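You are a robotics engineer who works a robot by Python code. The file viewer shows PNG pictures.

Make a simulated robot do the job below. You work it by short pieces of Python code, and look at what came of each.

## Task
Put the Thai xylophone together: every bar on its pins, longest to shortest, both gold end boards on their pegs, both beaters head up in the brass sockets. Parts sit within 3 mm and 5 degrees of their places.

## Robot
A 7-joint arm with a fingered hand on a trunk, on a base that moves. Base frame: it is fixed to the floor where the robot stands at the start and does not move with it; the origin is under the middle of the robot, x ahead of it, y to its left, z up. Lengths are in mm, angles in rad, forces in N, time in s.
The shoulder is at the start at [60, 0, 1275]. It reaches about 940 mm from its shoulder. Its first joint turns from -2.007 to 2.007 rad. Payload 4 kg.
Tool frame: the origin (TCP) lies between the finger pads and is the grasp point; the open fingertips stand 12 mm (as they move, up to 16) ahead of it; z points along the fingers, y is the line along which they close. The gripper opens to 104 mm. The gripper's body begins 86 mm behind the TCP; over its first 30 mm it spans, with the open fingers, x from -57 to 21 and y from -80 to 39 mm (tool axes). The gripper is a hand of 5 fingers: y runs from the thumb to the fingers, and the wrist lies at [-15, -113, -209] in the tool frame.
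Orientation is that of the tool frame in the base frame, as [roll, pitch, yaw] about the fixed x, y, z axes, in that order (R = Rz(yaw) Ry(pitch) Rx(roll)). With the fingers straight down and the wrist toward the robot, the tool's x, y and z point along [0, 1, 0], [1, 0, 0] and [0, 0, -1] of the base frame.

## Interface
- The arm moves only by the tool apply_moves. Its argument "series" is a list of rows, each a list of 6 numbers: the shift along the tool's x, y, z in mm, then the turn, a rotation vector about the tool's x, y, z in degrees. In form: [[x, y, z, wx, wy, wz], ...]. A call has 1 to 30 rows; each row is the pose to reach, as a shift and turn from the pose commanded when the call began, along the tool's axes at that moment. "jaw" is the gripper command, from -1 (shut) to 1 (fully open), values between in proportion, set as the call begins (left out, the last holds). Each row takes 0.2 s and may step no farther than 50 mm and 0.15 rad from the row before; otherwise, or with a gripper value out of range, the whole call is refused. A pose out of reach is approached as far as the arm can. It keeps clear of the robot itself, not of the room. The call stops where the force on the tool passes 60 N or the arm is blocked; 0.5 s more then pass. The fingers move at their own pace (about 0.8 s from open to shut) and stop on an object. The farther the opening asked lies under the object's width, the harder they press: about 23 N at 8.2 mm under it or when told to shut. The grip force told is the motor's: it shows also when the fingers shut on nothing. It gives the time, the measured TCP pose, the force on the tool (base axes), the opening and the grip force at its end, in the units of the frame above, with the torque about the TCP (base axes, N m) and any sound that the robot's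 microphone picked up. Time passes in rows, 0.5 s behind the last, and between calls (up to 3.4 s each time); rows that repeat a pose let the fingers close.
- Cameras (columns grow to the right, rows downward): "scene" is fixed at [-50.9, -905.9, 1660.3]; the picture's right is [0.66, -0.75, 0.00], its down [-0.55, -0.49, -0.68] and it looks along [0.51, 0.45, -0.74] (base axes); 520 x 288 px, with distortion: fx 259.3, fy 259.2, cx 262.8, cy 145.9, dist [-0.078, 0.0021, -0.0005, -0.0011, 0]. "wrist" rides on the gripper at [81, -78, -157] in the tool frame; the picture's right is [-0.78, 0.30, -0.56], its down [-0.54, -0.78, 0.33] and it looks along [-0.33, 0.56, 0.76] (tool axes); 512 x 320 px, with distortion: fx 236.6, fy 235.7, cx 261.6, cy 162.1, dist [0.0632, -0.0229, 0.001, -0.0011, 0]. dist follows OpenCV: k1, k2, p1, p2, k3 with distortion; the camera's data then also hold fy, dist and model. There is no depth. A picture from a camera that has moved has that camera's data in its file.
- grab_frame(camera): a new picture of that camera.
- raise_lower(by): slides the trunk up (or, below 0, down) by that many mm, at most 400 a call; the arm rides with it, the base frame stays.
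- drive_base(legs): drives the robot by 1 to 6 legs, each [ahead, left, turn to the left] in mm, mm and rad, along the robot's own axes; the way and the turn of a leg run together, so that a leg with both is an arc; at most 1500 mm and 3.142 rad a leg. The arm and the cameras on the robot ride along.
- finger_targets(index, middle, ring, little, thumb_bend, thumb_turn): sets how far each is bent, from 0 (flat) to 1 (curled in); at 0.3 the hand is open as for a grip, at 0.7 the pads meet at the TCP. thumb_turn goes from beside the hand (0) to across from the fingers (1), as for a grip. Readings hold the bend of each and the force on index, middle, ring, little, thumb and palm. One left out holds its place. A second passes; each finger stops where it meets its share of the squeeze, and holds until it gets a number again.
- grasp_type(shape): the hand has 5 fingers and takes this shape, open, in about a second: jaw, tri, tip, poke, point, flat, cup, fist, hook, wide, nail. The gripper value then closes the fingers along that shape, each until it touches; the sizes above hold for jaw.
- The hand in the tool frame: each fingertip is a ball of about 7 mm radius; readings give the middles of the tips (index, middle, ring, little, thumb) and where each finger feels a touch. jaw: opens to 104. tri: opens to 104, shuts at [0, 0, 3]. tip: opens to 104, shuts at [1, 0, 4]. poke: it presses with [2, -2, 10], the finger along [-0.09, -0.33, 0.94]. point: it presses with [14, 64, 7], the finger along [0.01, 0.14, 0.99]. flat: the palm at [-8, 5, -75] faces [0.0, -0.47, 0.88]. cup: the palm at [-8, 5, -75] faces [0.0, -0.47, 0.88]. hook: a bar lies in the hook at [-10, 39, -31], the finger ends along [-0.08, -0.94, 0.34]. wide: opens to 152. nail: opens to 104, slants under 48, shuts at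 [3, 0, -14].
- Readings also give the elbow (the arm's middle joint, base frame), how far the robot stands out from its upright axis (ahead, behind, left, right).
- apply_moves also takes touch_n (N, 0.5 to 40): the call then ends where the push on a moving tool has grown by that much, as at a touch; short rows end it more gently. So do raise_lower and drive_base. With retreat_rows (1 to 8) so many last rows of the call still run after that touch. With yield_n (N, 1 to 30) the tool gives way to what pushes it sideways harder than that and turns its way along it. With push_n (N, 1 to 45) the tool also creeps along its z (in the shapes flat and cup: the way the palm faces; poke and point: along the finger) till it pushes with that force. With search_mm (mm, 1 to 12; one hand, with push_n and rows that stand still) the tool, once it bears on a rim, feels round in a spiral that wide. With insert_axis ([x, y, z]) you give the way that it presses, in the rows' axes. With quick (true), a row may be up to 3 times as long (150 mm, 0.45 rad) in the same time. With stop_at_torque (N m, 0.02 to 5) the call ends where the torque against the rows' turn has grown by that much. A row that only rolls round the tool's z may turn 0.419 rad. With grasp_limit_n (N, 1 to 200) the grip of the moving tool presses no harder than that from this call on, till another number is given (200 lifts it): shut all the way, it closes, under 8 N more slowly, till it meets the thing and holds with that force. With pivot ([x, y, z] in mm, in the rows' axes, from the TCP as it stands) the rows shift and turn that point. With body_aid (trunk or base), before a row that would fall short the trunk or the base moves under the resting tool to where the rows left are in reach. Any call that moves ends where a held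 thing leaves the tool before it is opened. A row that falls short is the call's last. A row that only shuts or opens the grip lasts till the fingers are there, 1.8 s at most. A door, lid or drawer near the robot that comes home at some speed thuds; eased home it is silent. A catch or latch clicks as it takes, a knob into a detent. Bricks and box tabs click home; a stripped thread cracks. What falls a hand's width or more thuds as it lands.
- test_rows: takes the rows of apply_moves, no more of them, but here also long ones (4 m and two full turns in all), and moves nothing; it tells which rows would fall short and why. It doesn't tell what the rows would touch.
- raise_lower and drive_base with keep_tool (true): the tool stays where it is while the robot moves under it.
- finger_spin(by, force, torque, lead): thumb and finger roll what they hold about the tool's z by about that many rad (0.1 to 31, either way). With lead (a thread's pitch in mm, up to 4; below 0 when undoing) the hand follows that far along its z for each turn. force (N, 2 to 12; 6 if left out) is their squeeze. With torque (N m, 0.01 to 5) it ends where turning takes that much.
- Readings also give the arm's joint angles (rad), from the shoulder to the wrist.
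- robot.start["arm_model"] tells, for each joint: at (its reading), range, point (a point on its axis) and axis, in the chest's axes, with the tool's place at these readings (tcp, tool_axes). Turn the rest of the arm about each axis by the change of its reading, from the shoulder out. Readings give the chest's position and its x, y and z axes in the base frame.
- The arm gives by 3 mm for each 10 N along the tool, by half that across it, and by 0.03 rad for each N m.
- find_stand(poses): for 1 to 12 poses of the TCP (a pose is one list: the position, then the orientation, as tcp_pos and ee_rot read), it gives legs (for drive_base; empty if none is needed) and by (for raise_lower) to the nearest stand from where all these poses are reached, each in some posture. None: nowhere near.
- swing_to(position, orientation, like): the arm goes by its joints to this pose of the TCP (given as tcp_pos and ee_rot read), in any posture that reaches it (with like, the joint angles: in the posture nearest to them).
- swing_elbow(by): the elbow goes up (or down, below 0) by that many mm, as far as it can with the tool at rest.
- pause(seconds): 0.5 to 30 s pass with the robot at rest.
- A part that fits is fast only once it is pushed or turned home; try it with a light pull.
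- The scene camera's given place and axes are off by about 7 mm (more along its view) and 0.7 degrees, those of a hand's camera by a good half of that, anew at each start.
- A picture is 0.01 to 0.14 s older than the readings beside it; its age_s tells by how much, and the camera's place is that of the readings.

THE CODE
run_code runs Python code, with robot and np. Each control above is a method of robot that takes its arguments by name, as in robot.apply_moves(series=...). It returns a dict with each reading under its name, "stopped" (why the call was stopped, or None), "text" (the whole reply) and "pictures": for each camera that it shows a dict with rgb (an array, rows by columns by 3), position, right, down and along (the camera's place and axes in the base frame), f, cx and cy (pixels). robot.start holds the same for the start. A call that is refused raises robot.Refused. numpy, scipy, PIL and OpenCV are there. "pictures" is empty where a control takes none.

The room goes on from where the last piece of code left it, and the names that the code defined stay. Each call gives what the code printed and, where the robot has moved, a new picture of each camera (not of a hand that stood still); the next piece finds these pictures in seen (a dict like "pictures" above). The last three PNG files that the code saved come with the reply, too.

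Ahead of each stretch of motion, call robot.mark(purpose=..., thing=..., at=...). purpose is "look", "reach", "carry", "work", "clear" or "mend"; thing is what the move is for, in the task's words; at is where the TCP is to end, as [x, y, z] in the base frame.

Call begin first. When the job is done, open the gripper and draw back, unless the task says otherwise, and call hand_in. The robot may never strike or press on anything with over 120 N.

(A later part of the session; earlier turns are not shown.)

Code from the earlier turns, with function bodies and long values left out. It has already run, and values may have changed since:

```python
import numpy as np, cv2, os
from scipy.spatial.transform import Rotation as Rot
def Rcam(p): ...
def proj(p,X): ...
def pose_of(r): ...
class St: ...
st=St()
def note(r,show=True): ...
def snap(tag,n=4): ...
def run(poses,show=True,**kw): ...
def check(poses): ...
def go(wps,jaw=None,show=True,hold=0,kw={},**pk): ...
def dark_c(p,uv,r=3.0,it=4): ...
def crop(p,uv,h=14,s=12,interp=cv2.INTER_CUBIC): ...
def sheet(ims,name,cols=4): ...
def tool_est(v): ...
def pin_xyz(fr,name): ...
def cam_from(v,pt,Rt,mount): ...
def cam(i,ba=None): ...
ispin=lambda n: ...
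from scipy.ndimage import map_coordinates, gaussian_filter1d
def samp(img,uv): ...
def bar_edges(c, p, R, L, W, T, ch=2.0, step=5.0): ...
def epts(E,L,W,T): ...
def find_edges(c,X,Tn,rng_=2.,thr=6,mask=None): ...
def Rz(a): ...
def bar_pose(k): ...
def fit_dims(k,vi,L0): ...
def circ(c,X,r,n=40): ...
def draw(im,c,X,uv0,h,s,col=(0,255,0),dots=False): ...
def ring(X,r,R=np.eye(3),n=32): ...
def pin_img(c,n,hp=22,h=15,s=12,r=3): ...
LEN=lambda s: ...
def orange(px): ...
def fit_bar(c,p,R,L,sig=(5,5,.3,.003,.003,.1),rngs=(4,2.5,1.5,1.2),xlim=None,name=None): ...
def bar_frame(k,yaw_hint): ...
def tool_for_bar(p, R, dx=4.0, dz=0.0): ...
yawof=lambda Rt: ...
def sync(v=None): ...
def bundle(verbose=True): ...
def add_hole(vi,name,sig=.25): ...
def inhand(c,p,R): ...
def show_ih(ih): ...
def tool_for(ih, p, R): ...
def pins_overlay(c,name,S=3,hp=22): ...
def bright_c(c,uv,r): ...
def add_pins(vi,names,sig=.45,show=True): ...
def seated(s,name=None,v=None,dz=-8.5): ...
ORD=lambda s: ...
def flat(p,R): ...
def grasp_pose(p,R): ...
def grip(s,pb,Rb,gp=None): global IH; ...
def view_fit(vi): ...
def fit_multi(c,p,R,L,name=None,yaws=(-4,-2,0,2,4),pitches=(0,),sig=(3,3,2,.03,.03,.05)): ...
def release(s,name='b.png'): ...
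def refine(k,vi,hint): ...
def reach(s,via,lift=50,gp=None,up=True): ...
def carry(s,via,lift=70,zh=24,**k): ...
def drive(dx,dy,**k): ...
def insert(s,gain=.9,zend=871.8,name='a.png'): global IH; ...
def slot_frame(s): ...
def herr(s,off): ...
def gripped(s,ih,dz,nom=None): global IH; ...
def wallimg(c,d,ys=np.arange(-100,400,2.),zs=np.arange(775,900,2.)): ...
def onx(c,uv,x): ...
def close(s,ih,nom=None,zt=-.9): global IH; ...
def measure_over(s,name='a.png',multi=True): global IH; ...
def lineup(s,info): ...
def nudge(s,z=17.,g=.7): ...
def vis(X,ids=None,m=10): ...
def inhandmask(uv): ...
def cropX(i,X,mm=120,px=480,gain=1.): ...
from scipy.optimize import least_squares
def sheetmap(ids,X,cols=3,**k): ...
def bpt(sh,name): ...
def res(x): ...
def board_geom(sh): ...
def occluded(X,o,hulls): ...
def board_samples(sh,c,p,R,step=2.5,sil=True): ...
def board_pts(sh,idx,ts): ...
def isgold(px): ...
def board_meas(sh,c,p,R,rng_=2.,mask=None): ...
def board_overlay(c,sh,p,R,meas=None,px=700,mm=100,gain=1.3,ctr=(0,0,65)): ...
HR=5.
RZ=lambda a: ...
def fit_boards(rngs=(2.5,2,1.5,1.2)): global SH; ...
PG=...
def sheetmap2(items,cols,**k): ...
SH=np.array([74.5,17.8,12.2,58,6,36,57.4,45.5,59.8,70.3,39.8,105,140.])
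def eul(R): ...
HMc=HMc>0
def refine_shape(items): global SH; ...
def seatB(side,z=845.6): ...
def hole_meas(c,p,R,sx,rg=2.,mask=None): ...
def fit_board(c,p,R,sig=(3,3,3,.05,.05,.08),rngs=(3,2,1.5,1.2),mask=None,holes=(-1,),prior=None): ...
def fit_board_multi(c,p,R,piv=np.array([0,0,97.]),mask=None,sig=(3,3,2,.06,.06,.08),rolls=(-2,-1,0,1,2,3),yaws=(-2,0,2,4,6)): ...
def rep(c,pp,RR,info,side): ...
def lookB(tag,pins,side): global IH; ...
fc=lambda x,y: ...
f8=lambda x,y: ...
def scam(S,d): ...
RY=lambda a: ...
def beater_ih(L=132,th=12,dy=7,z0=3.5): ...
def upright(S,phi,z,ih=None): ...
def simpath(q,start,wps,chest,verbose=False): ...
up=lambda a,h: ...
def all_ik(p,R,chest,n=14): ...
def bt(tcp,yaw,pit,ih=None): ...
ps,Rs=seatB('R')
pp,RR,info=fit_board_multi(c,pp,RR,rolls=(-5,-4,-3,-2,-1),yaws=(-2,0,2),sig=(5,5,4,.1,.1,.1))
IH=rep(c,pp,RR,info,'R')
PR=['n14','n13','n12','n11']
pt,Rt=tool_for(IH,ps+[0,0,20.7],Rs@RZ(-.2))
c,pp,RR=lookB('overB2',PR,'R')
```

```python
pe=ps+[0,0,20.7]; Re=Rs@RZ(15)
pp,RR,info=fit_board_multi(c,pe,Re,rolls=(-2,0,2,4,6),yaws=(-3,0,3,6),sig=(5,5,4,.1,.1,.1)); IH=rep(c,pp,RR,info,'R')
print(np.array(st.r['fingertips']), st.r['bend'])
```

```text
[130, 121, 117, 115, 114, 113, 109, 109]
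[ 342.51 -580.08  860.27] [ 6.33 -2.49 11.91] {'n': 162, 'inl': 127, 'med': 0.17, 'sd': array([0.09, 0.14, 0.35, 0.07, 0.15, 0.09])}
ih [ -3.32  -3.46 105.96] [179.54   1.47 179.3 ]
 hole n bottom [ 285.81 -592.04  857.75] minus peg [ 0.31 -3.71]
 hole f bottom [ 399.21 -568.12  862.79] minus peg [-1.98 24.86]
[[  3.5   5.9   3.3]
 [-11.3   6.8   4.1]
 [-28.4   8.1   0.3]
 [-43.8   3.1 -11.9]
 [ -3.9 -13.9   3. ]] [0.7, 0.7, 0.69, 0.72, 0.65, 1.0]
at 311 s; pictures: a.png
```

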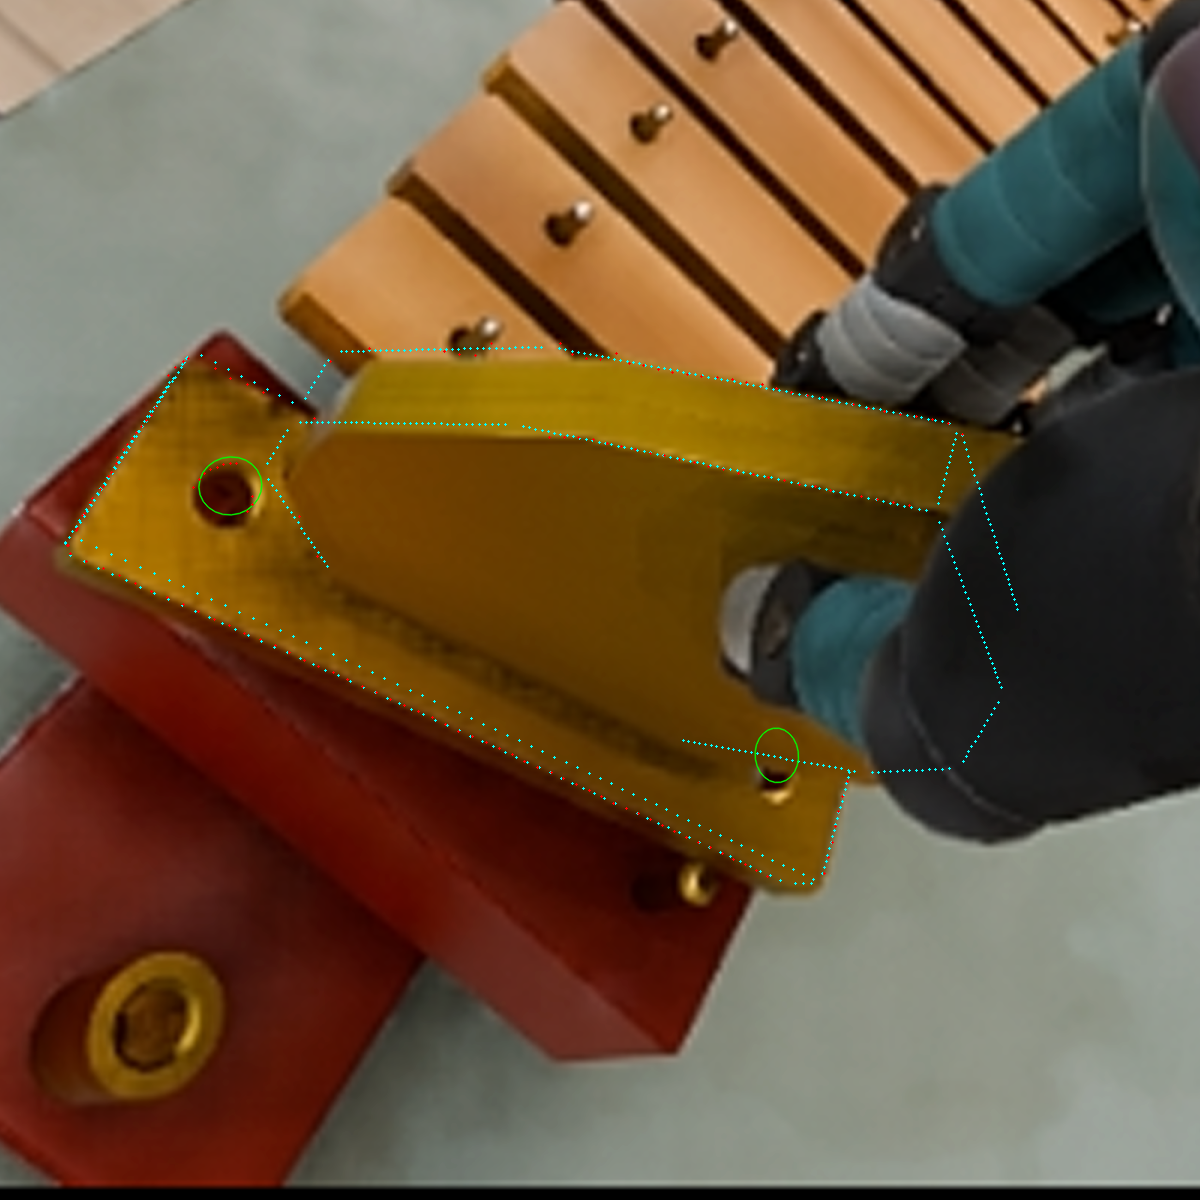

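```python
def ovmap(c,p,R,px=1300,mm=100,ctr=(0,0,45)):
    X0=p+R@np.array(ctr,float); uv=proj(c,X0)[0]; d=(X0-c['position'])@Rcam(c); h=int(np.ceil(mm*c['f']/d[2])); s=max(1,int(px/(2*h)))
    return lambda x,y: uv-h+(np.array([x,y])+.5)/s
fm=ovmap(c,pp,RR)
pts=[(('h',-1,0),226,494),(('h',1,0),773,775),(('pt',-1,-1),72,548),(('pt',-1,1),187,366),(('pt',1,-1),822,880),(('3',-1,-1),590,437),(('2',-1,-1),340,432),(('2',-1,1),372,362)]
X=np.array([bpt(SH,a[0]) for a in pts]); U=np.array([fm(a[1],a[2]) for a in pts])
pose=lambda x:(pp+x[:3],RR@Rot.from_rotvec(x[3:]).as_matrix())
s=least_squares(lambda x:(proj(c,pose(x)[0]+X@pose(x)[1].T)-U).ravel(),np.zeros(6),x_scale=[1,1,1,.01,.01,.01]); print(s.fun)
p1,R1=pose(s.x); print(p1,eul(R1))
pp,RR,info=fit_board(c,p1,R1,sig=(5,5,4,.1,.1,.1),rngs=(2,1.5,1.2,1.2)); IH=rep(c,pp,RR,info,'R')
```

```text
[ 0.93  0.82  0.04 -2.02 -0.27  0.91  0.24 -1.09 -0.7   1.57 -0.04 -0.28 -0.5   0.19  0.3  -0.2 ]
[ 342.73 -583.93  863.37] [ 3.59  1.6  13.74]
[ 341.98 -585.14  865.41] [ 4.34  1.23 13.16] {'n': 156, 'inl': 110, 'med': 0.18, 'sd': array([0.14, 0.23, 0.49, 0.08, 0.21, 0.09])}
ih [ -1.89  -7.67 100.27] [177.57  -2.37 178.5 ]
 hole n bottom [ 285.52 -598.34  866.66] minus peg [  0.02 -10.  ]
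 hole f bottom [ 398.45 -571.93  864.16] minus peg [-2.74 21.05]
at 311 s; pictures: a.png
```

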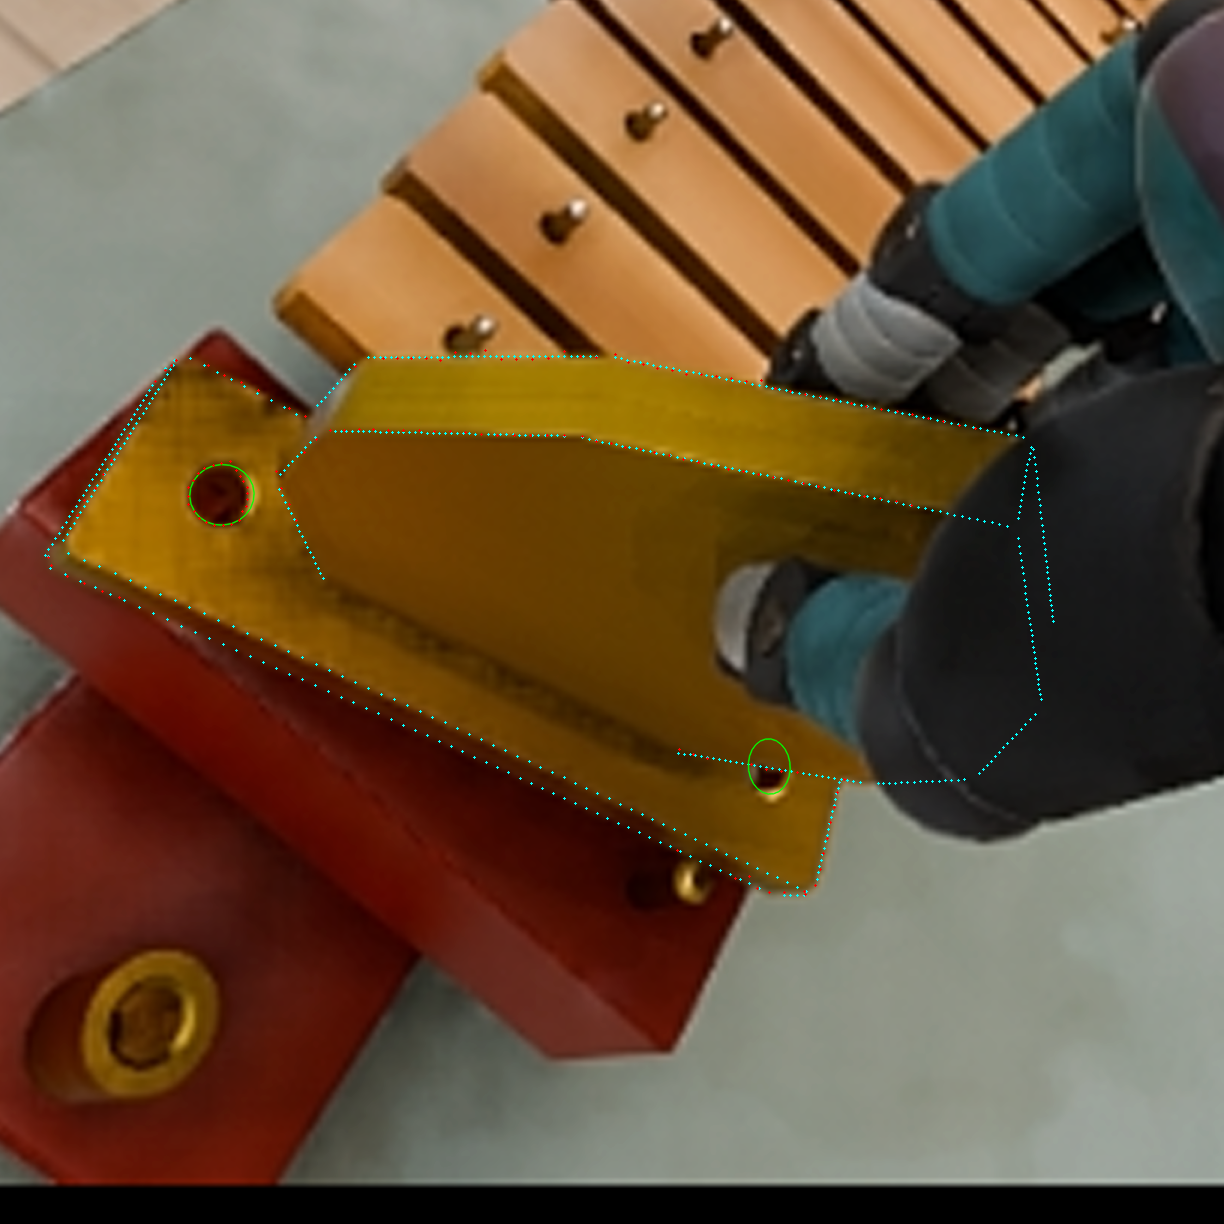

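```python
sync(); p0,R0=st.cmd
pt,Rt=tool_for(IH,ps+[0,0,23],Rs); print(pt-p0,yawof(Rt))
robot.mark(purpose='mend',thing='gold end board',at=[float(a) for a in pt])
r=go([(p0+[0,0,7],R0,4),(pt,Rt)],v=12,w=.06,acc=4,v0=4,v1=2)
c,pp,RR=lookB('overB2',PR,'R'); print(np.array(st.r['fingertips']))
```

```text
[-1.69  3.04  3.12] 86.13883577754288
t 312.3 tcp [ 338.7 -586.7  969.2] rot [3.092, 0.043, 3.075] F [0.6, 0.6, -1.2] T [0.0, 0.04, -0.03] w 1.6 gf 22.6 stop None
   q [1.73, 1.03, 0.747, 2.258, -0.389, 0.686, -2.206] elbow [140.2, -766.1, 1457.7] ff [13.1, 5.0, 3.1, 0.1, 21.2, 0.1] chest [126.5, -473.0, 1278.4]
    ['touch: [[7.4, 4.4, 3.4], [-9.6, 1.4, 4.2], [-27.0, 1.0, -0.1], -, [-0.7, -9.8, 3.1]]', "joints allow a turn about the tool's z of: [0.698, -2.967]"]
123 {'n14': array([-0.08,  0.22]), 'n13': array([0.01, 0.19]), 'n12': array([ 0.62, -0.13]), 'n11': array([ 0.76, -0.53])}
view corr [-0.16  0.06 -0.27 -0.31  0.02  0.15] res [ 0.29 -0.23  0.2  -0.21 -0.41  0.1  -0.55  0.49]
[134, 66, 65, 62, 56, 52, 45, 39]
[ 341.77 -590.94  868.59] [-0.65 -0.57 -8.05] {'n': 197, 'inl': 136, 'med': 0.19, 'sd': array([0.12, 0.11, 0.36, 0.08, 0.15, 0.08])}
ih [  0.4   -8.75 100.18] [ 176.38   -1.68 -175.67]
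 hole n bottom [ 284.35 -582.81  868.02] minus peg [-1.16  5.52]
 hole f bottom [ 399.2  -599.06  869.16] minus peg [-1.99 -6.08]
[[  6.8   8.6   4.6]
 [-11.3   6.8   4.1]
 [-26.9   5.8  -0.2]
 [-42.2   3.2 -12.1]
 [  0.2 -13.7   2.8]]
at 312 s; pictures: scene, wrist, a.png, b.png
```

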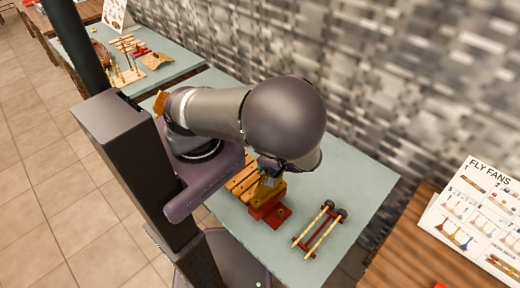

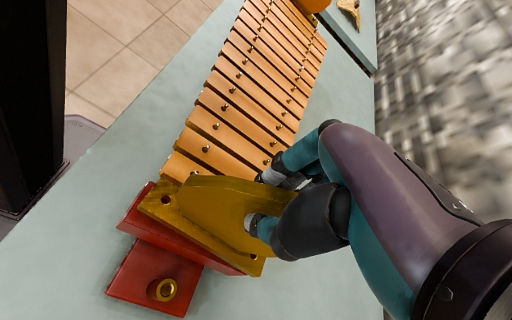

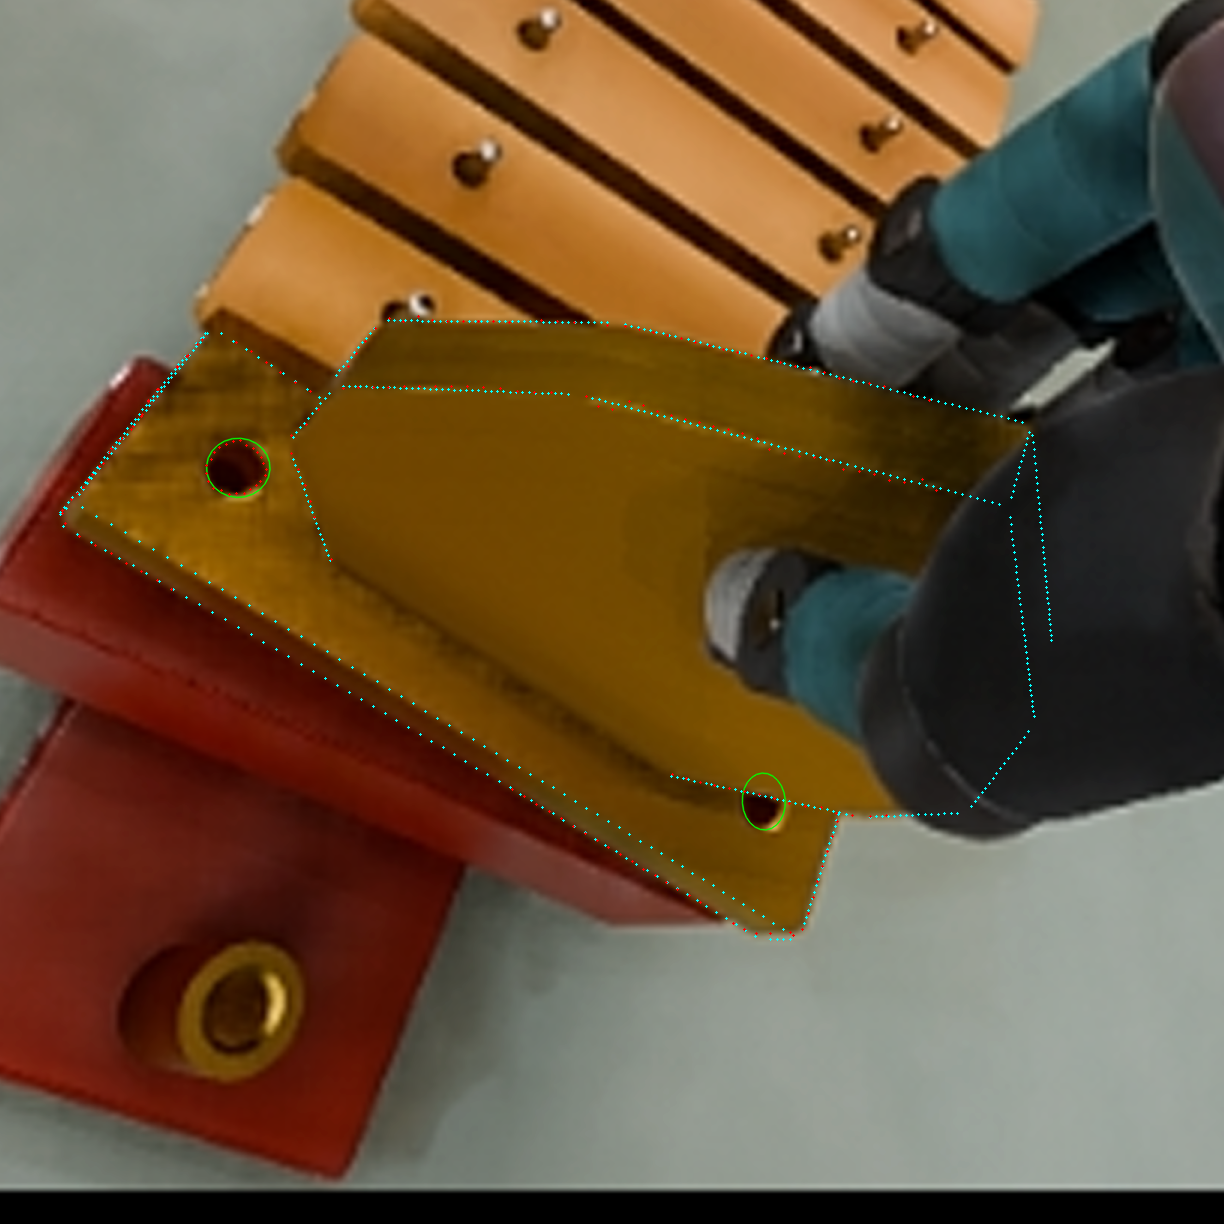

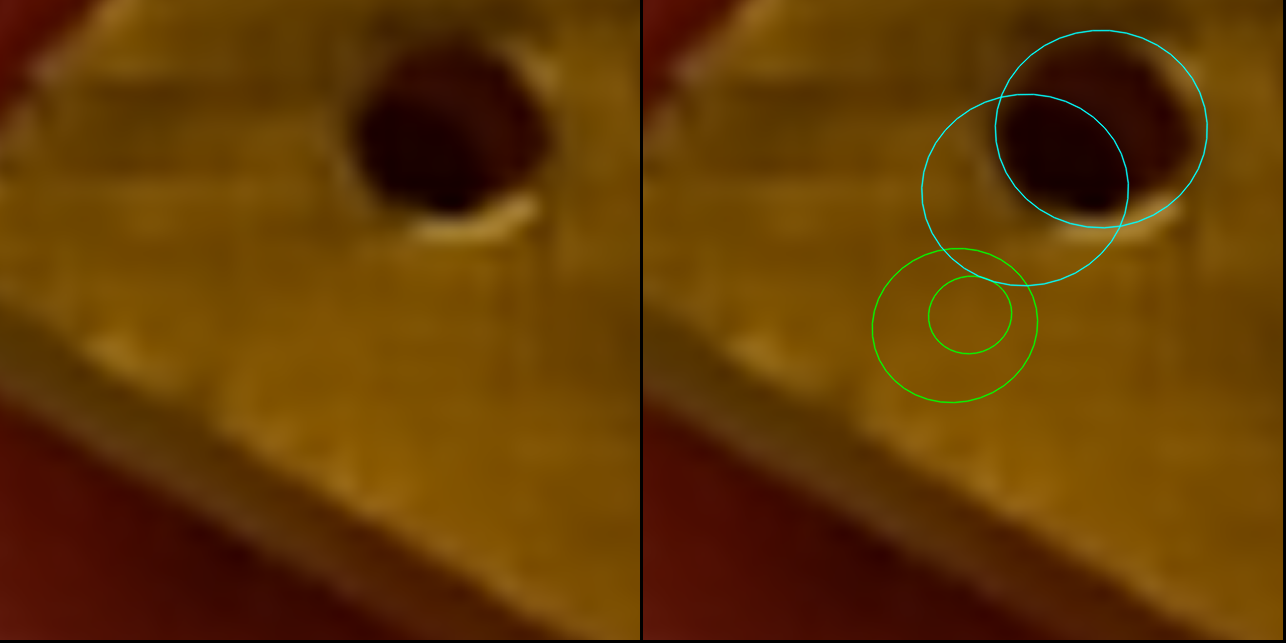

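```python
r=note(robot.pause(seconds=1.5))
def lookB(tag,pins,side,yaws=(-4,-2,0,2,4),rolls=(-2,-1,0,1,2)):
    global IH
    v=snap(tag); vi=v['id']; 
    if any(a is not None for a in add_pins(vi,pins).values()): view_fit(vi)
    c=cam(vi)
    pe,Re=c['tool'][0]+c['tool'][1]@IH[0],c['tool'][1]@IH[1]
    pp,RR,info=fit_board_multi(c,pe,Re,rolls=rolls,yaws=yaws); IH=rep(c,pp,RR,info,side)
    uv=proj(c,PG[side+'n'])[0]; im=crop(c,uv,16,20); im2=im.copy(); a=np.linspace(0,2*np.pi,40)
    for z,rr,col in((863.5,2,(0,255,0)),(861,4,(0,255,0))): draw(im2,c,np.c_[PG[side+'n'][0]+rr*np.cos(a),PG[side+'n'][1]+rr*np.sin(a),0*a+z],uv,16,20,col)
    for z in(0,SH[2]): draw(im2,c,pp+np.c_[-58+HR*np.cos(a),HR*np.sin(a),0*a+z]@RR.T,uv,16,20,(0,255,255))
    sheet([im,im2],'b.png',2); print(np.array(st.r['fingertips']).tolist())
    return c,pp,RR
c,pp,RR=lookB('overB2',PR,'R')
```

```text
t 313.8 tcp [ 338.7 -586.8  968.8] rot [3.092, 0.042, 3.074] F [-0.5, 0.0, -1.6] T [0.0, 0.01, -0.01] w 2.2 gf 22.9 stop None
   q [1.731, 1.031, 0.747, 2.257, -0.389, 0.686, -2.206] elbow [140.5, -767.6, 1454.1] ff [16.4, 5.7, 0.7, 0.0, 20.7, 0.1] chest [126.7, -473.1, 1278.4]
    ['mean force: [-0.07, 0.19, -1.3]', 'touch: [[1.3, 5.7, 4.1], [-8.9, 3.2, 2.5], [-25.9, -2.3, -1.3], -, [0.6, -8.0, 2.6]]']
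124 {'n14': array([-0.46,  0.37]), 'n13': array([0.12, 0.13]), 'n12': array([ 0.08, -0.09]), 'n11': array([ 0.28, -0.6 ])}
view corr [ 0.02  0.15 -0.13 -0.2  -0.02 -0.01] res [ 0.46 -0.35 -0.11 -0.13 -0.06  0.08 -0.26  0.58]
[74, 71, 43, 39, 39, 38, 37, 36]
[ 344.31 -590.61  869.6 ] [ -1.09  -1.76 -15.42] {'n': 125, 'inl': 78, 'med': 0.3, 'sd': array([0.21, 0.21, 0.53, 0.1 , 0.2 , 0.17])}
ih [-2.08 -8.22 98.97] [ 175.65   -0.05 -168.46]
 hole n bottom [ 288.42 -575.2   867.82] minus peg [ 2.92 13.14]
 hole f bottom [ 400.19 -606.02  871.39] minus peg [ -0.99 -13.04]
[[0.8, 9.2, 5.2], [-11.3, 6.8, 4.1], [-27.5, 3.5, -1.1], [-42.2, 3.2, -12.1], [0.8, -11.2, 2.9]]
at 314 s; pictures: scene, wrist, a.png, b.png
```

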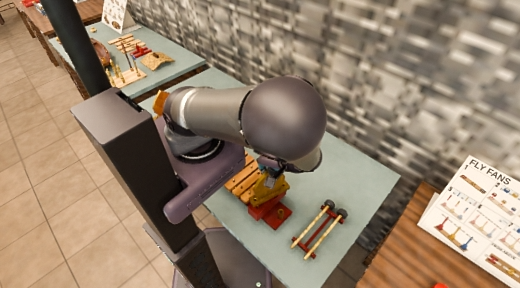

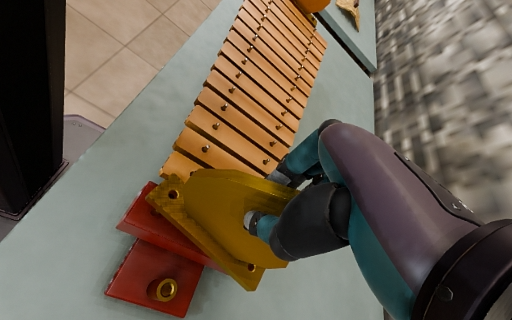

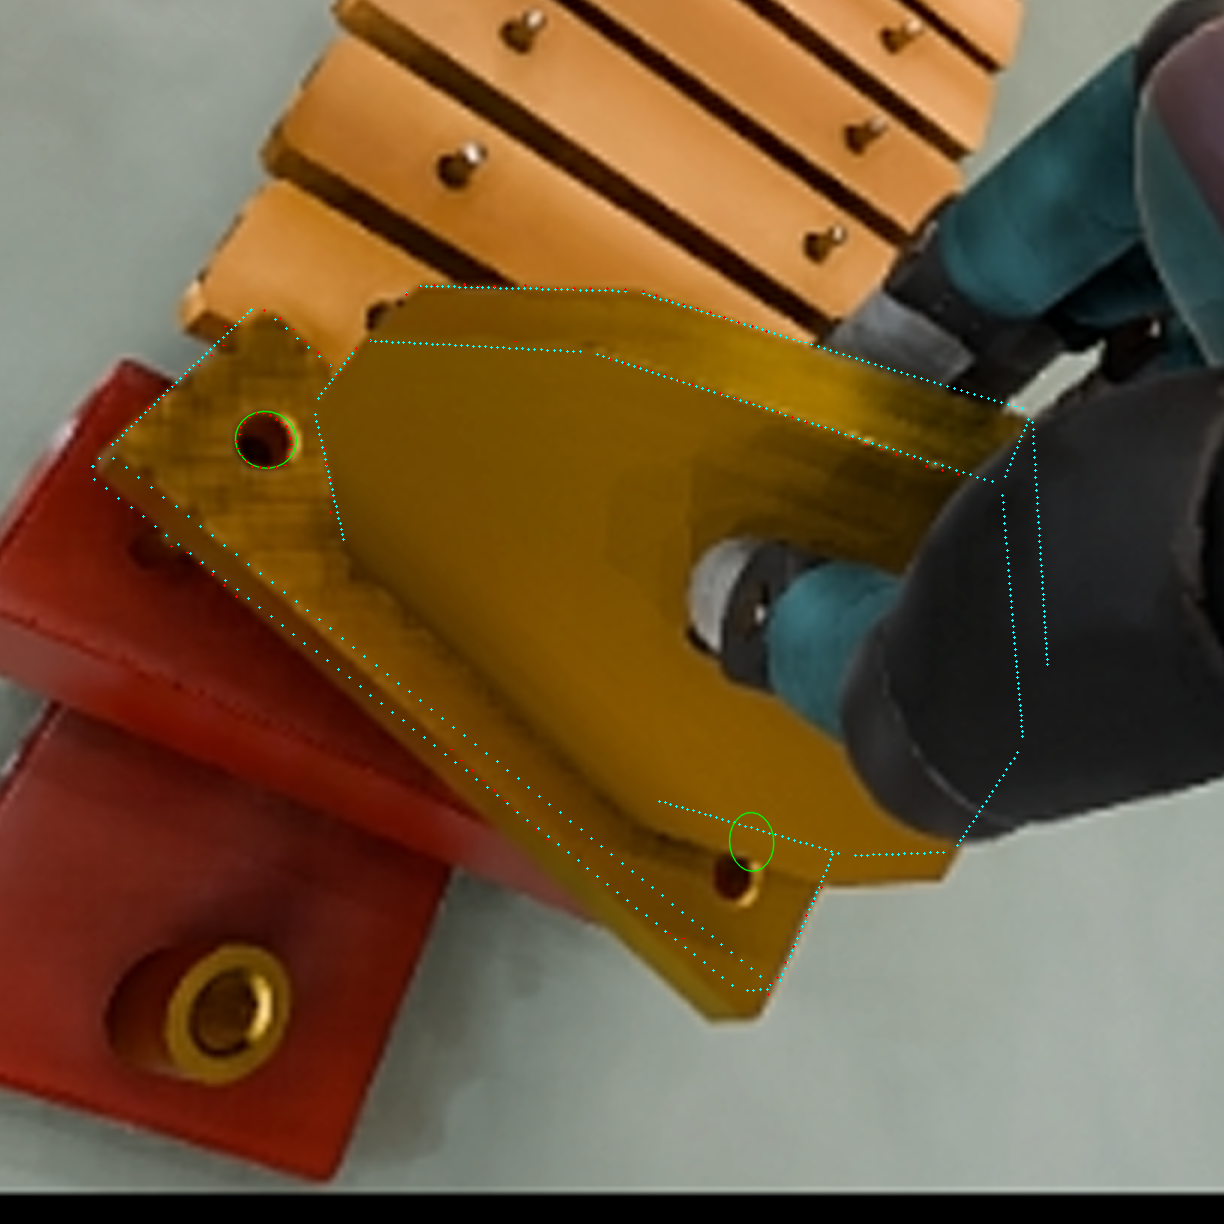

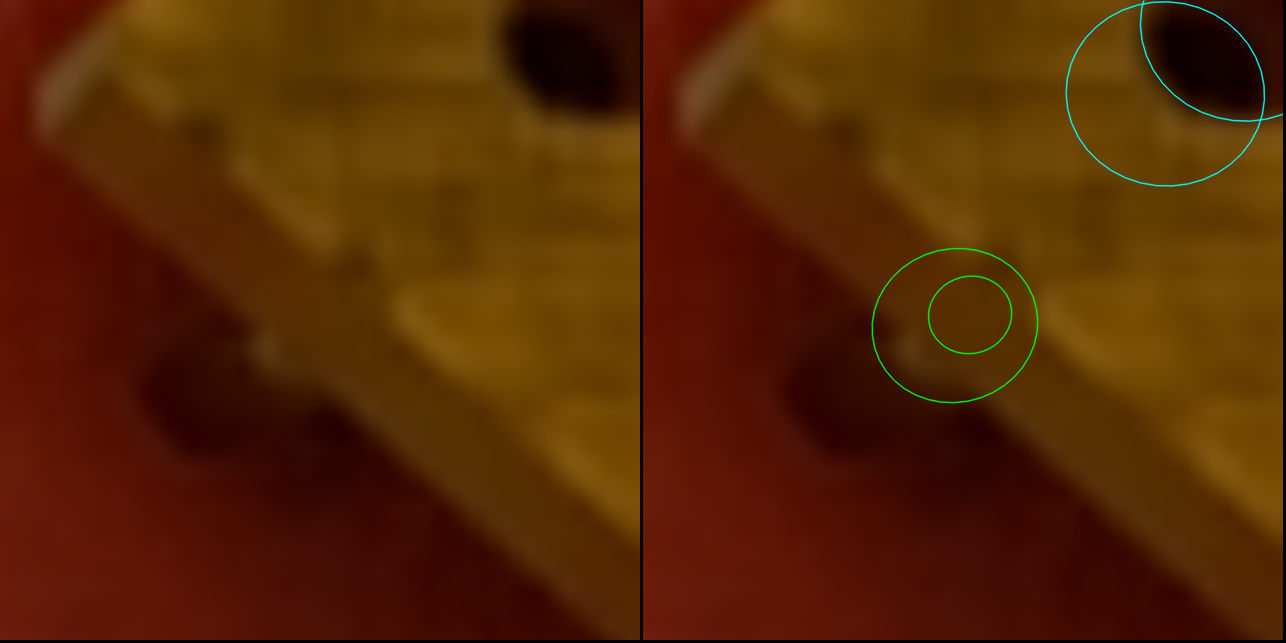

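```python
def track(c,ih,wide=True):
    pe,Re=c['tool'][0]+c['tool'][1]@ih[0],c['tool'][1]@ih[1]; piv=np.array([0,0,99.]); out=[]
    # coarse search on silhouette score, then edge fit
    img=c['rgb'].astype(np.float32); G=np.sqrt(sum(cv2.Sobel(cv2.GaussianBlur(img[:,:,k],(0,0),1.),cv2.CV_32F,a,1-a)**2 for k in range(3) for a in(0,1))); G=np.minimum(G,120); G[HMc]=0
    idx,ts,_=board_samples(SH,c,pe,Re); X,_=board_pts(SH,idx,ts); a=np.linspace(0,6.28,24); X=np.r_[X,np.c_[-58+5*np.cos(a),5*np.sin(a),0*a+12.3],np.c_[-58+5*np.cos(a),5*np.sin(a),0*a+12.3]]
    for yw in np.arange(-21,21.1,1.):
        for ro in np.arange(-5,5.1,1.):
            for pi in(-2,-1,0,1,2):
                R1=Re@Rot.from_euler('xyz',[ro,pi,yw],degrees=True).as_matrix(); p1=pe+Re@piv-R1@piv; uv=proj(c,p1+X@R1.T)
                out.append((map_coordinates(G,[uv[:,1],uv[:,0]],order=1).mean(),p1,R1))
    out.sort(key=lambda a:-a[0]); fits=[fit_board(c,o[1],o[2],sig=(4,4,3,.08,.08,.1),rngs=(3,2,1.2)) for o in out[:14]]; fits.sort(key=lambda a:-a[2]['inl'])
    return fit_board(c,fits[0][0],fits[0][1],sig=(4,4,3,.08,.08,.1),rngs=(1.2,1.2))
ims=[]
for k in range(4):
    if k: r=note(robot.pause(seconds=.6),False); v=snap('watch',2); c=cam(v['id'])
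    pp,RR,info=track(c,IH); IH=inhand(c,pp,RR)
    print(st.r['time'],'ih',np.round(IH[0],1),eul(IH[1]),info['inl'],info['n'],'ff',st.r['finger forces'],np.array(st.r['fingertips']).tolist(),st.r['bend'])
    ims.append(board_overlay(c,SH,pp,RR,None,px=700,mm=100,gain=1.1,ctr=(0,0,45)))
sheet(ims,'a.png',2)
```

```text
313.8 ih [ -1.7 -11.4  99.5] [ 174.63    0.48 -165.09] 142 170 ff [16.4, 5.7, 0.7, 0.0, 20.7, 0.1] [[0.8, 9.2, 5.2], [-11.3, 6.8, 4.1], [-27.5, 3.5, -1.1], [-42.2, 3.2, -12.1], [0.8, -11.2, 2.9]] [0.67, 0.7, 0.71, 0.72, 0.66, 1.0]
314.4 ih [  5.9 -11.7 100. ] [ 174.17   -3.02 -172.43] 150 191 ff [16.3, 4.9, 2.7, 0.0, 23.8, 0.0] [[7.7, 8.5, 5.2], [-11.3, 6.8, 4.1], [-27.7, 5.8, -0.1], [-42.2, 3.2, -12.1], [2.8, -12.7, 3.1]] [0.68, 0.7, 0.7, 0.72, 0.65, 1.0]
315.0 ih [  9.6  -6.7 100.8] [ 178.14   -5.42 -179.79] 144 193 ff [16.5, 5.0, 4.1, 0.1, 25.5, 0.0] [[13.4, 6.4, 4.3], [-11.3, 6.8, 4.1], [-28.3, 7.6, 1.1], [-42.2, 3.2, -12.1], [2.5, -14.8, 3.5]] [0.69, 0.7, 0.7, 0.72, 0.65, 1.0]
315.6 ih [  6.8  -7.  101.1] [ 177.74   -3.42 -176.19] 133 207 ff [14.0, 4.8, 2.4, 0.0, 21.2, 0.1] [[8.0, 6.9, 4.3], [-11.3, 6.8, 4.1], [-26.7, 5.2, 0.6], [-42.2, 3.2, -12.1], [2.3, -14.4, 2.7]] [0.69, 0.7, 0.7, 0.72, 0.65, 1.0]
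at 316 s; pictures: scene, wrist, a.png
```

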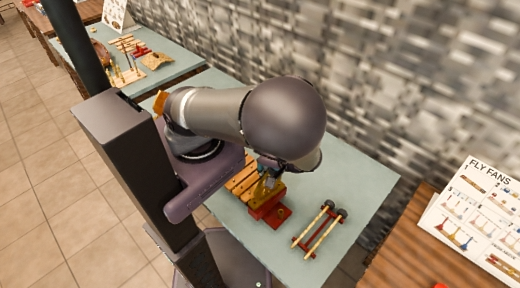

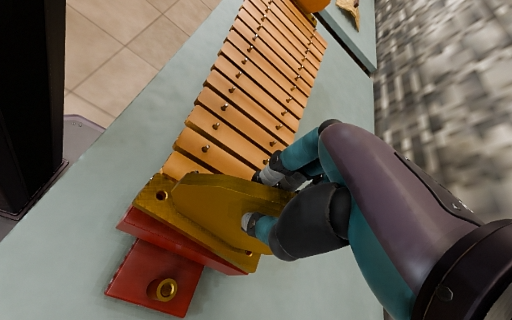

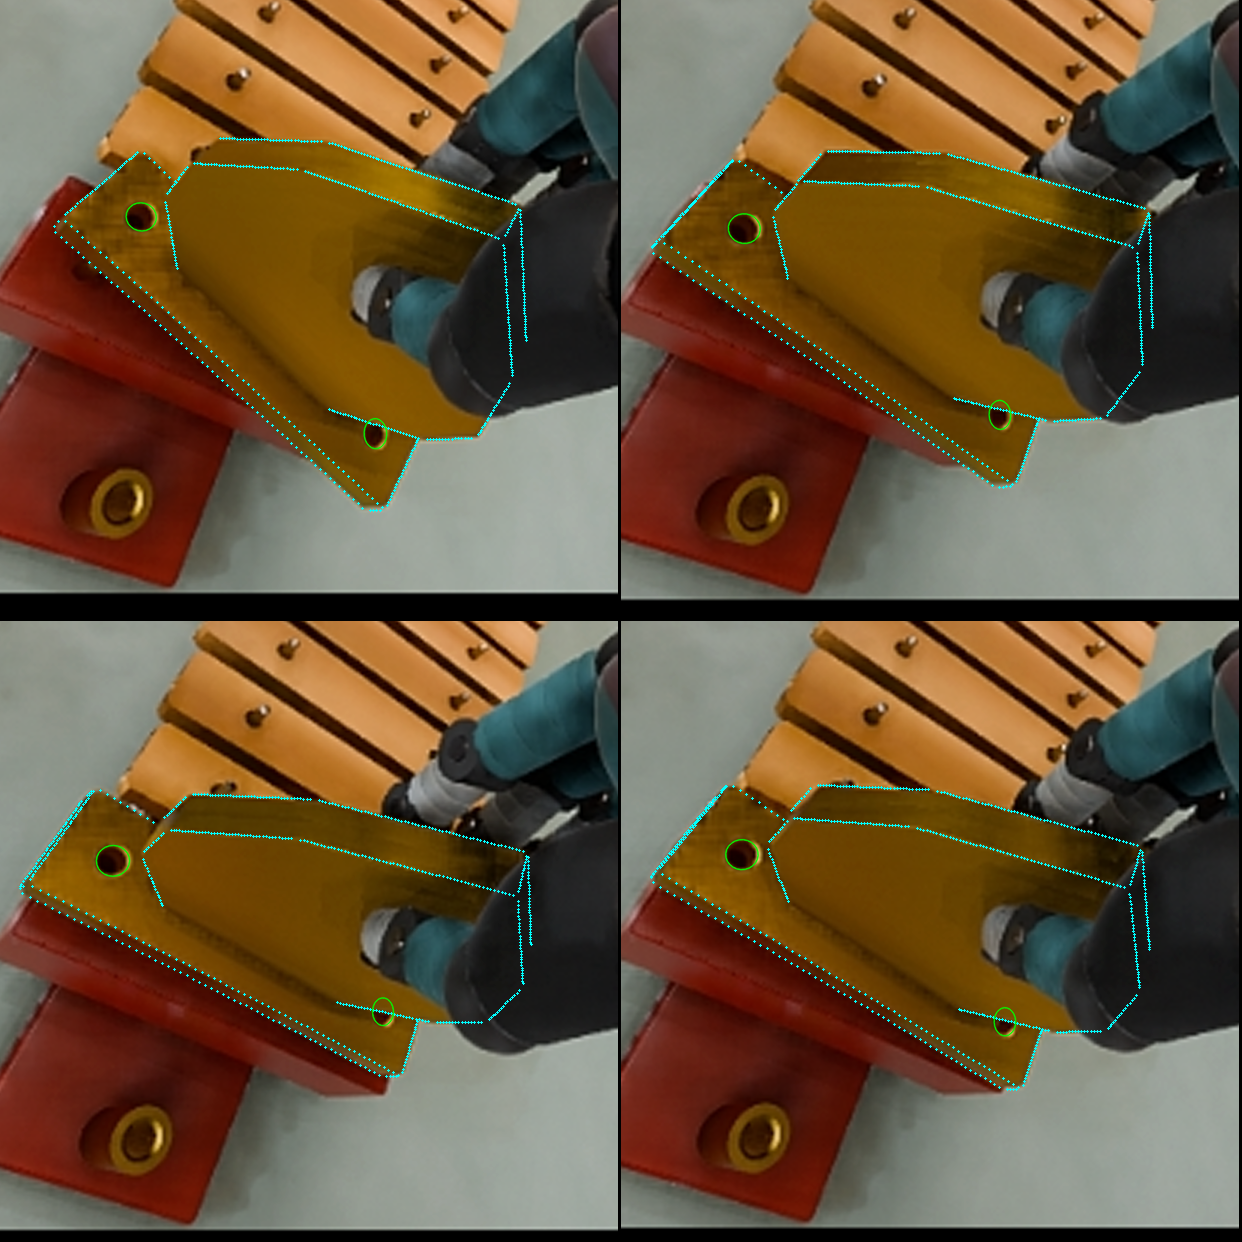

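```python
sync(); p0,R0=st.cmd
r=run([(p0+[0,0,z],R0) for z in(2.5,5)],grasp_limit_n=11.)
ims=[]
for k in range(3):
    if k: r=note(robot.pause(seconds=.5),False)
    v=snap('watch',2); c=cam(v['id'])
    pp,RR,info=track(c,IH); IH=inhand(c,pp,RR)
    print(st.r['time'],'ih',np.round(IH[0],1),eul(IH[1]),info['inl'],info['n'],'ff',st.r['finger forces'],np.array(st.r['fingertips']).tolist(),st.r['bend'])
    ims.append(board_overlay(c,SH,pp,RR,None,px=700,mm=100,gain=1.1,ctr=(0,0,45)))
sheet(ims,'a.png',2); print(pp,eul(RR))
```

```text
t 316.5 tcp [ 338.3 -587.1  974.5] rot [3.093, 0.042, 3.074] F [-0.1, -0.3, -2.3] T [0.03, -0.03, -0.02] w 2.4 gf 11.7 stop None
   q [1.74, 1.018, 0.759, 2.265, -0.38, 0.695, -2.206] elbow [138.7, -766.2, 1460.6] ff [8.1, 2.1, 1.9, 0.0, 12.2, 0.0] chest [126.7, -473.1, 1278.4]
    ['touch: [[7.1, 2.9, 4.3], [-10.9, 1.3, 3.7], [-27.1, -0.9, -0.3], -, [1.0, -9.9, 3.6]]', "joints allow a turn about the tool's z of: [0.698, -2.967]"]
316.5 ih [  1.3  -7.7 100.8] [ 177.41   -1.42 -172.82] 144 198 ff [8.1, 2.1, 1.9, 0.0, 12.2, 0.0] [[7.0, 8.4, 5.2], [-11.3, 6.8, 4.1], [-27.4, 5.5, -0.5], [-42.2, 3.2, -12.1], [1.1, -15.9, 3.3]] [0.68, 0.7, 0.71, 0.72, 0.65, 1.0]
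317.0 ih [  1.9  -6.9 100.5] [ 177.72   -1.97 -172.32] 145 197 ff [8.1, 2.3, 1.6, 0.0, 12.1, 0.1] [[6.2, 7.5, 4.1], [-11.3, 6.8, 4.1], [-27.2, 5.1, -0.8], [-42.2, 3.2, -12.1], [1.0, -14.1, 2.9]] [0.68, 0.7, 0.71, 0.72, 0.66, 1.0]
317.5 ih [  1.9  -6.9 100.5] [ 177.71   -2.05 -172.31] 143 195 ff [8.2, 2.3, 1.6, 0.0, 12.1, 0.0] [[6.2, 7.5, 4.1], [-11.3, 6.8, 4.1], [-27.2, 5.1, -0.8], [-42.2, 3.2, -12.1], [1.0, -14.1, 2.9]] [0.68, 0.7, 0.71, 0.72, 0.66, 1.0]
[ 340.49 -589.22  873.59] [  0.76   0.02 -11.46]
at 317 s; pictures: scene, wrist, a.png
```

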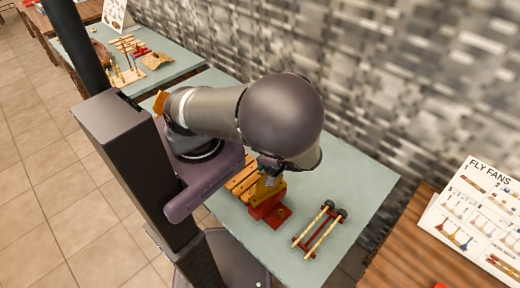

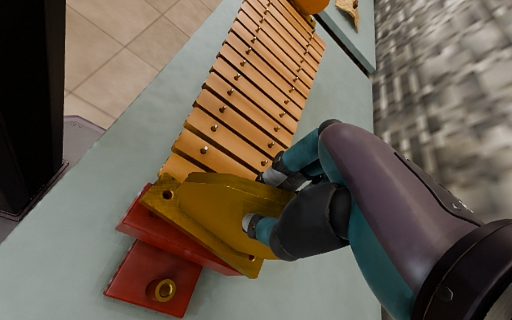

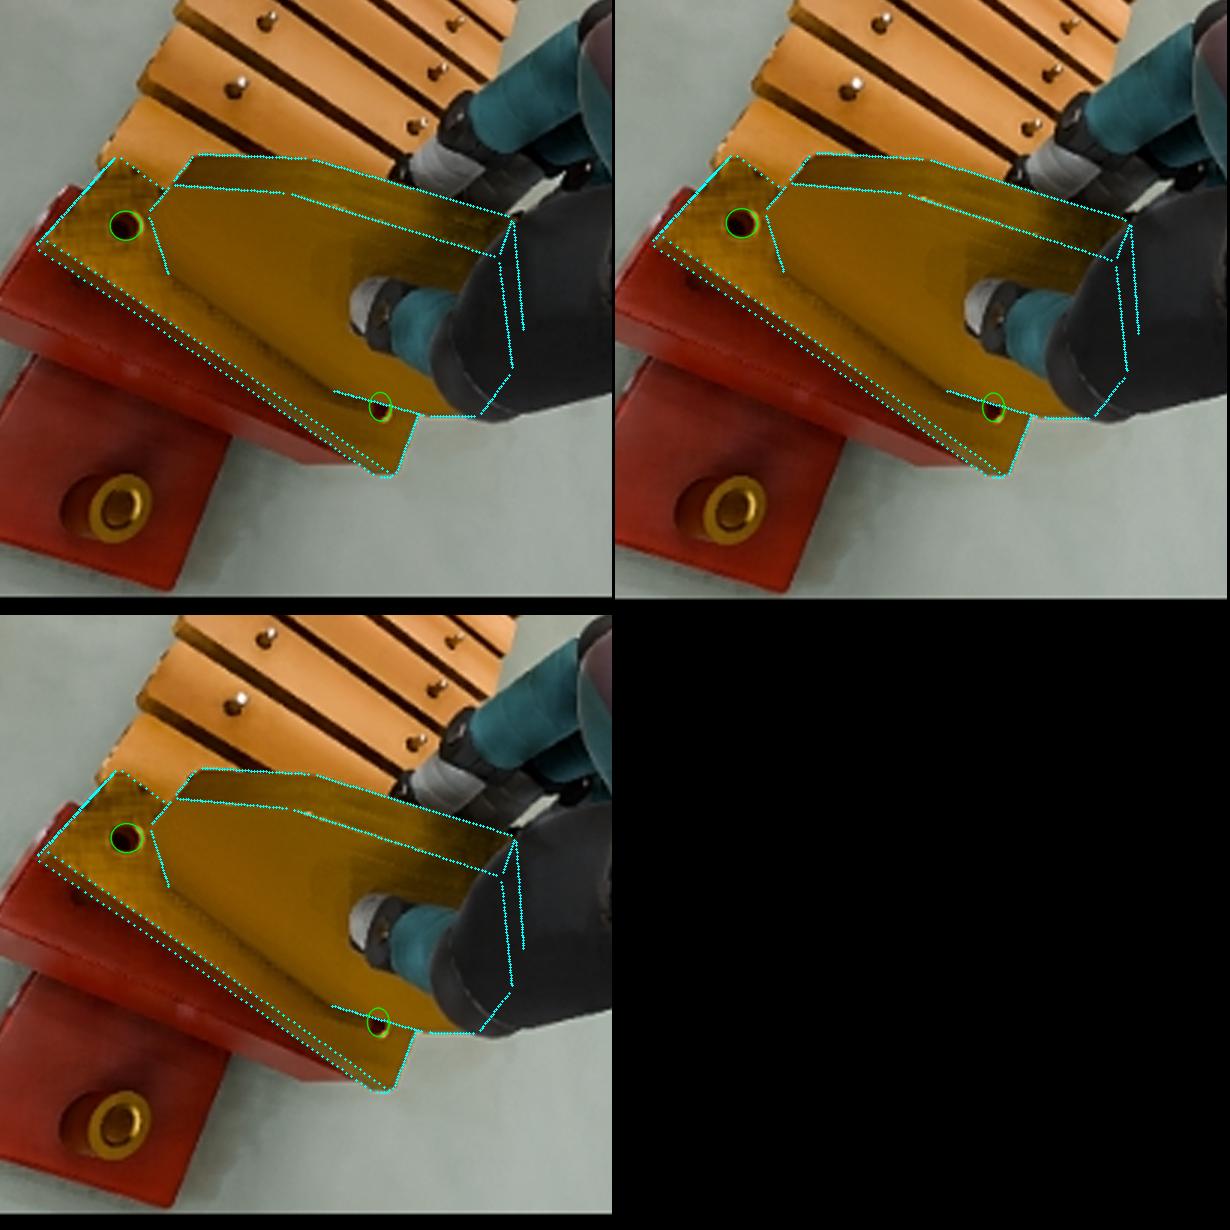

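```python
sync(); p0,R0=st.cmd
pt,Rt=tool_for(IH,ps+[0,0,21.5],Rs); print(pt-p0,yawof(Rt))
robot.mark(purpose='carry',thing='gold end board',at=[float(a) for a in pt-[0,0,21.5]])
r=go([(pt,Rt)],v=12,w=.06,acc=4,v0=4,v1=2)
c,pp,RR=lookB('overB2',PR,'R',yaws=(-1.5,0,1.5),rolls=(-1,0,1))
```

```text
[ 2.56 -0.47 -6.52] 95.32503819862305
t 318.8 tcp [ 340.3 -587.4  965.4] rot [3.11, 0.04, -3.05] F [0.3, 0.6, -1.6] T [-0.01, -0.02, -0.03] w 3.4 gf 11.4 stop None
   q [1.648, 1.031, 0.749, 2.231, -0.442, 0.742, -2.229] elbow [165.7, -772.1, 1455.8] ff [7.1, 2.3, 1.6, 0.1, 11.0, 0.0] chest [126.8, -473.1, 1278.4]
    ['touch: [[6.2, 4.2, 4.4], [-10.0, 2.3, 4.2], [-26.5, -1.1, -0.2], -, [-0.7, -9.3, 3.0]]', "joints allow a turn about the tool's z of: [0.873, -2.793]"]
131 {'n14': array([-1.03,  0.46]), 'n13': array([-1.01,  0.34]), 'n12': array([-1.08, -0.28]), 'n11': array([-0.93,  0.18])}
view corr [ 0.72  0.7   0.65  0.34 -0.09 -0.39] res [ 0.06 -0.25  0.11 -0.16  0.23  0.44  0.13 -0.03]
[155, 154, 151, 151, 150, 150, 150, 102]
[ 343.25 -591.85  865.79] [-1.39  0.65 -2.85] {'n': 206, 'inl': 151, 'med': 0.19, 'sd': array([0.09, 0.12, 0.34, 0.08, 0.14, 0.07])}
ih [  2.57  -8.36 100.47] [ 176.41   -2.64 -171.8 ]
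 hole n bottom [ 285.33 -588.97  866.44] minus peg [-0.18 -0.64]
 hole f bottom [ 401.18 -594.74  865.13] minus peg [-0.01 -1.76]
[[5.5, 7.5, 5.9], [-11.3, 6.8, 4.1], [-28.4, 5.6, 1.3], [-42.2, 3.2, -12.1], [1.0, -14.1, 2.9]]
at 319 s; pictures: scene, wrist, a.png, b.png
```

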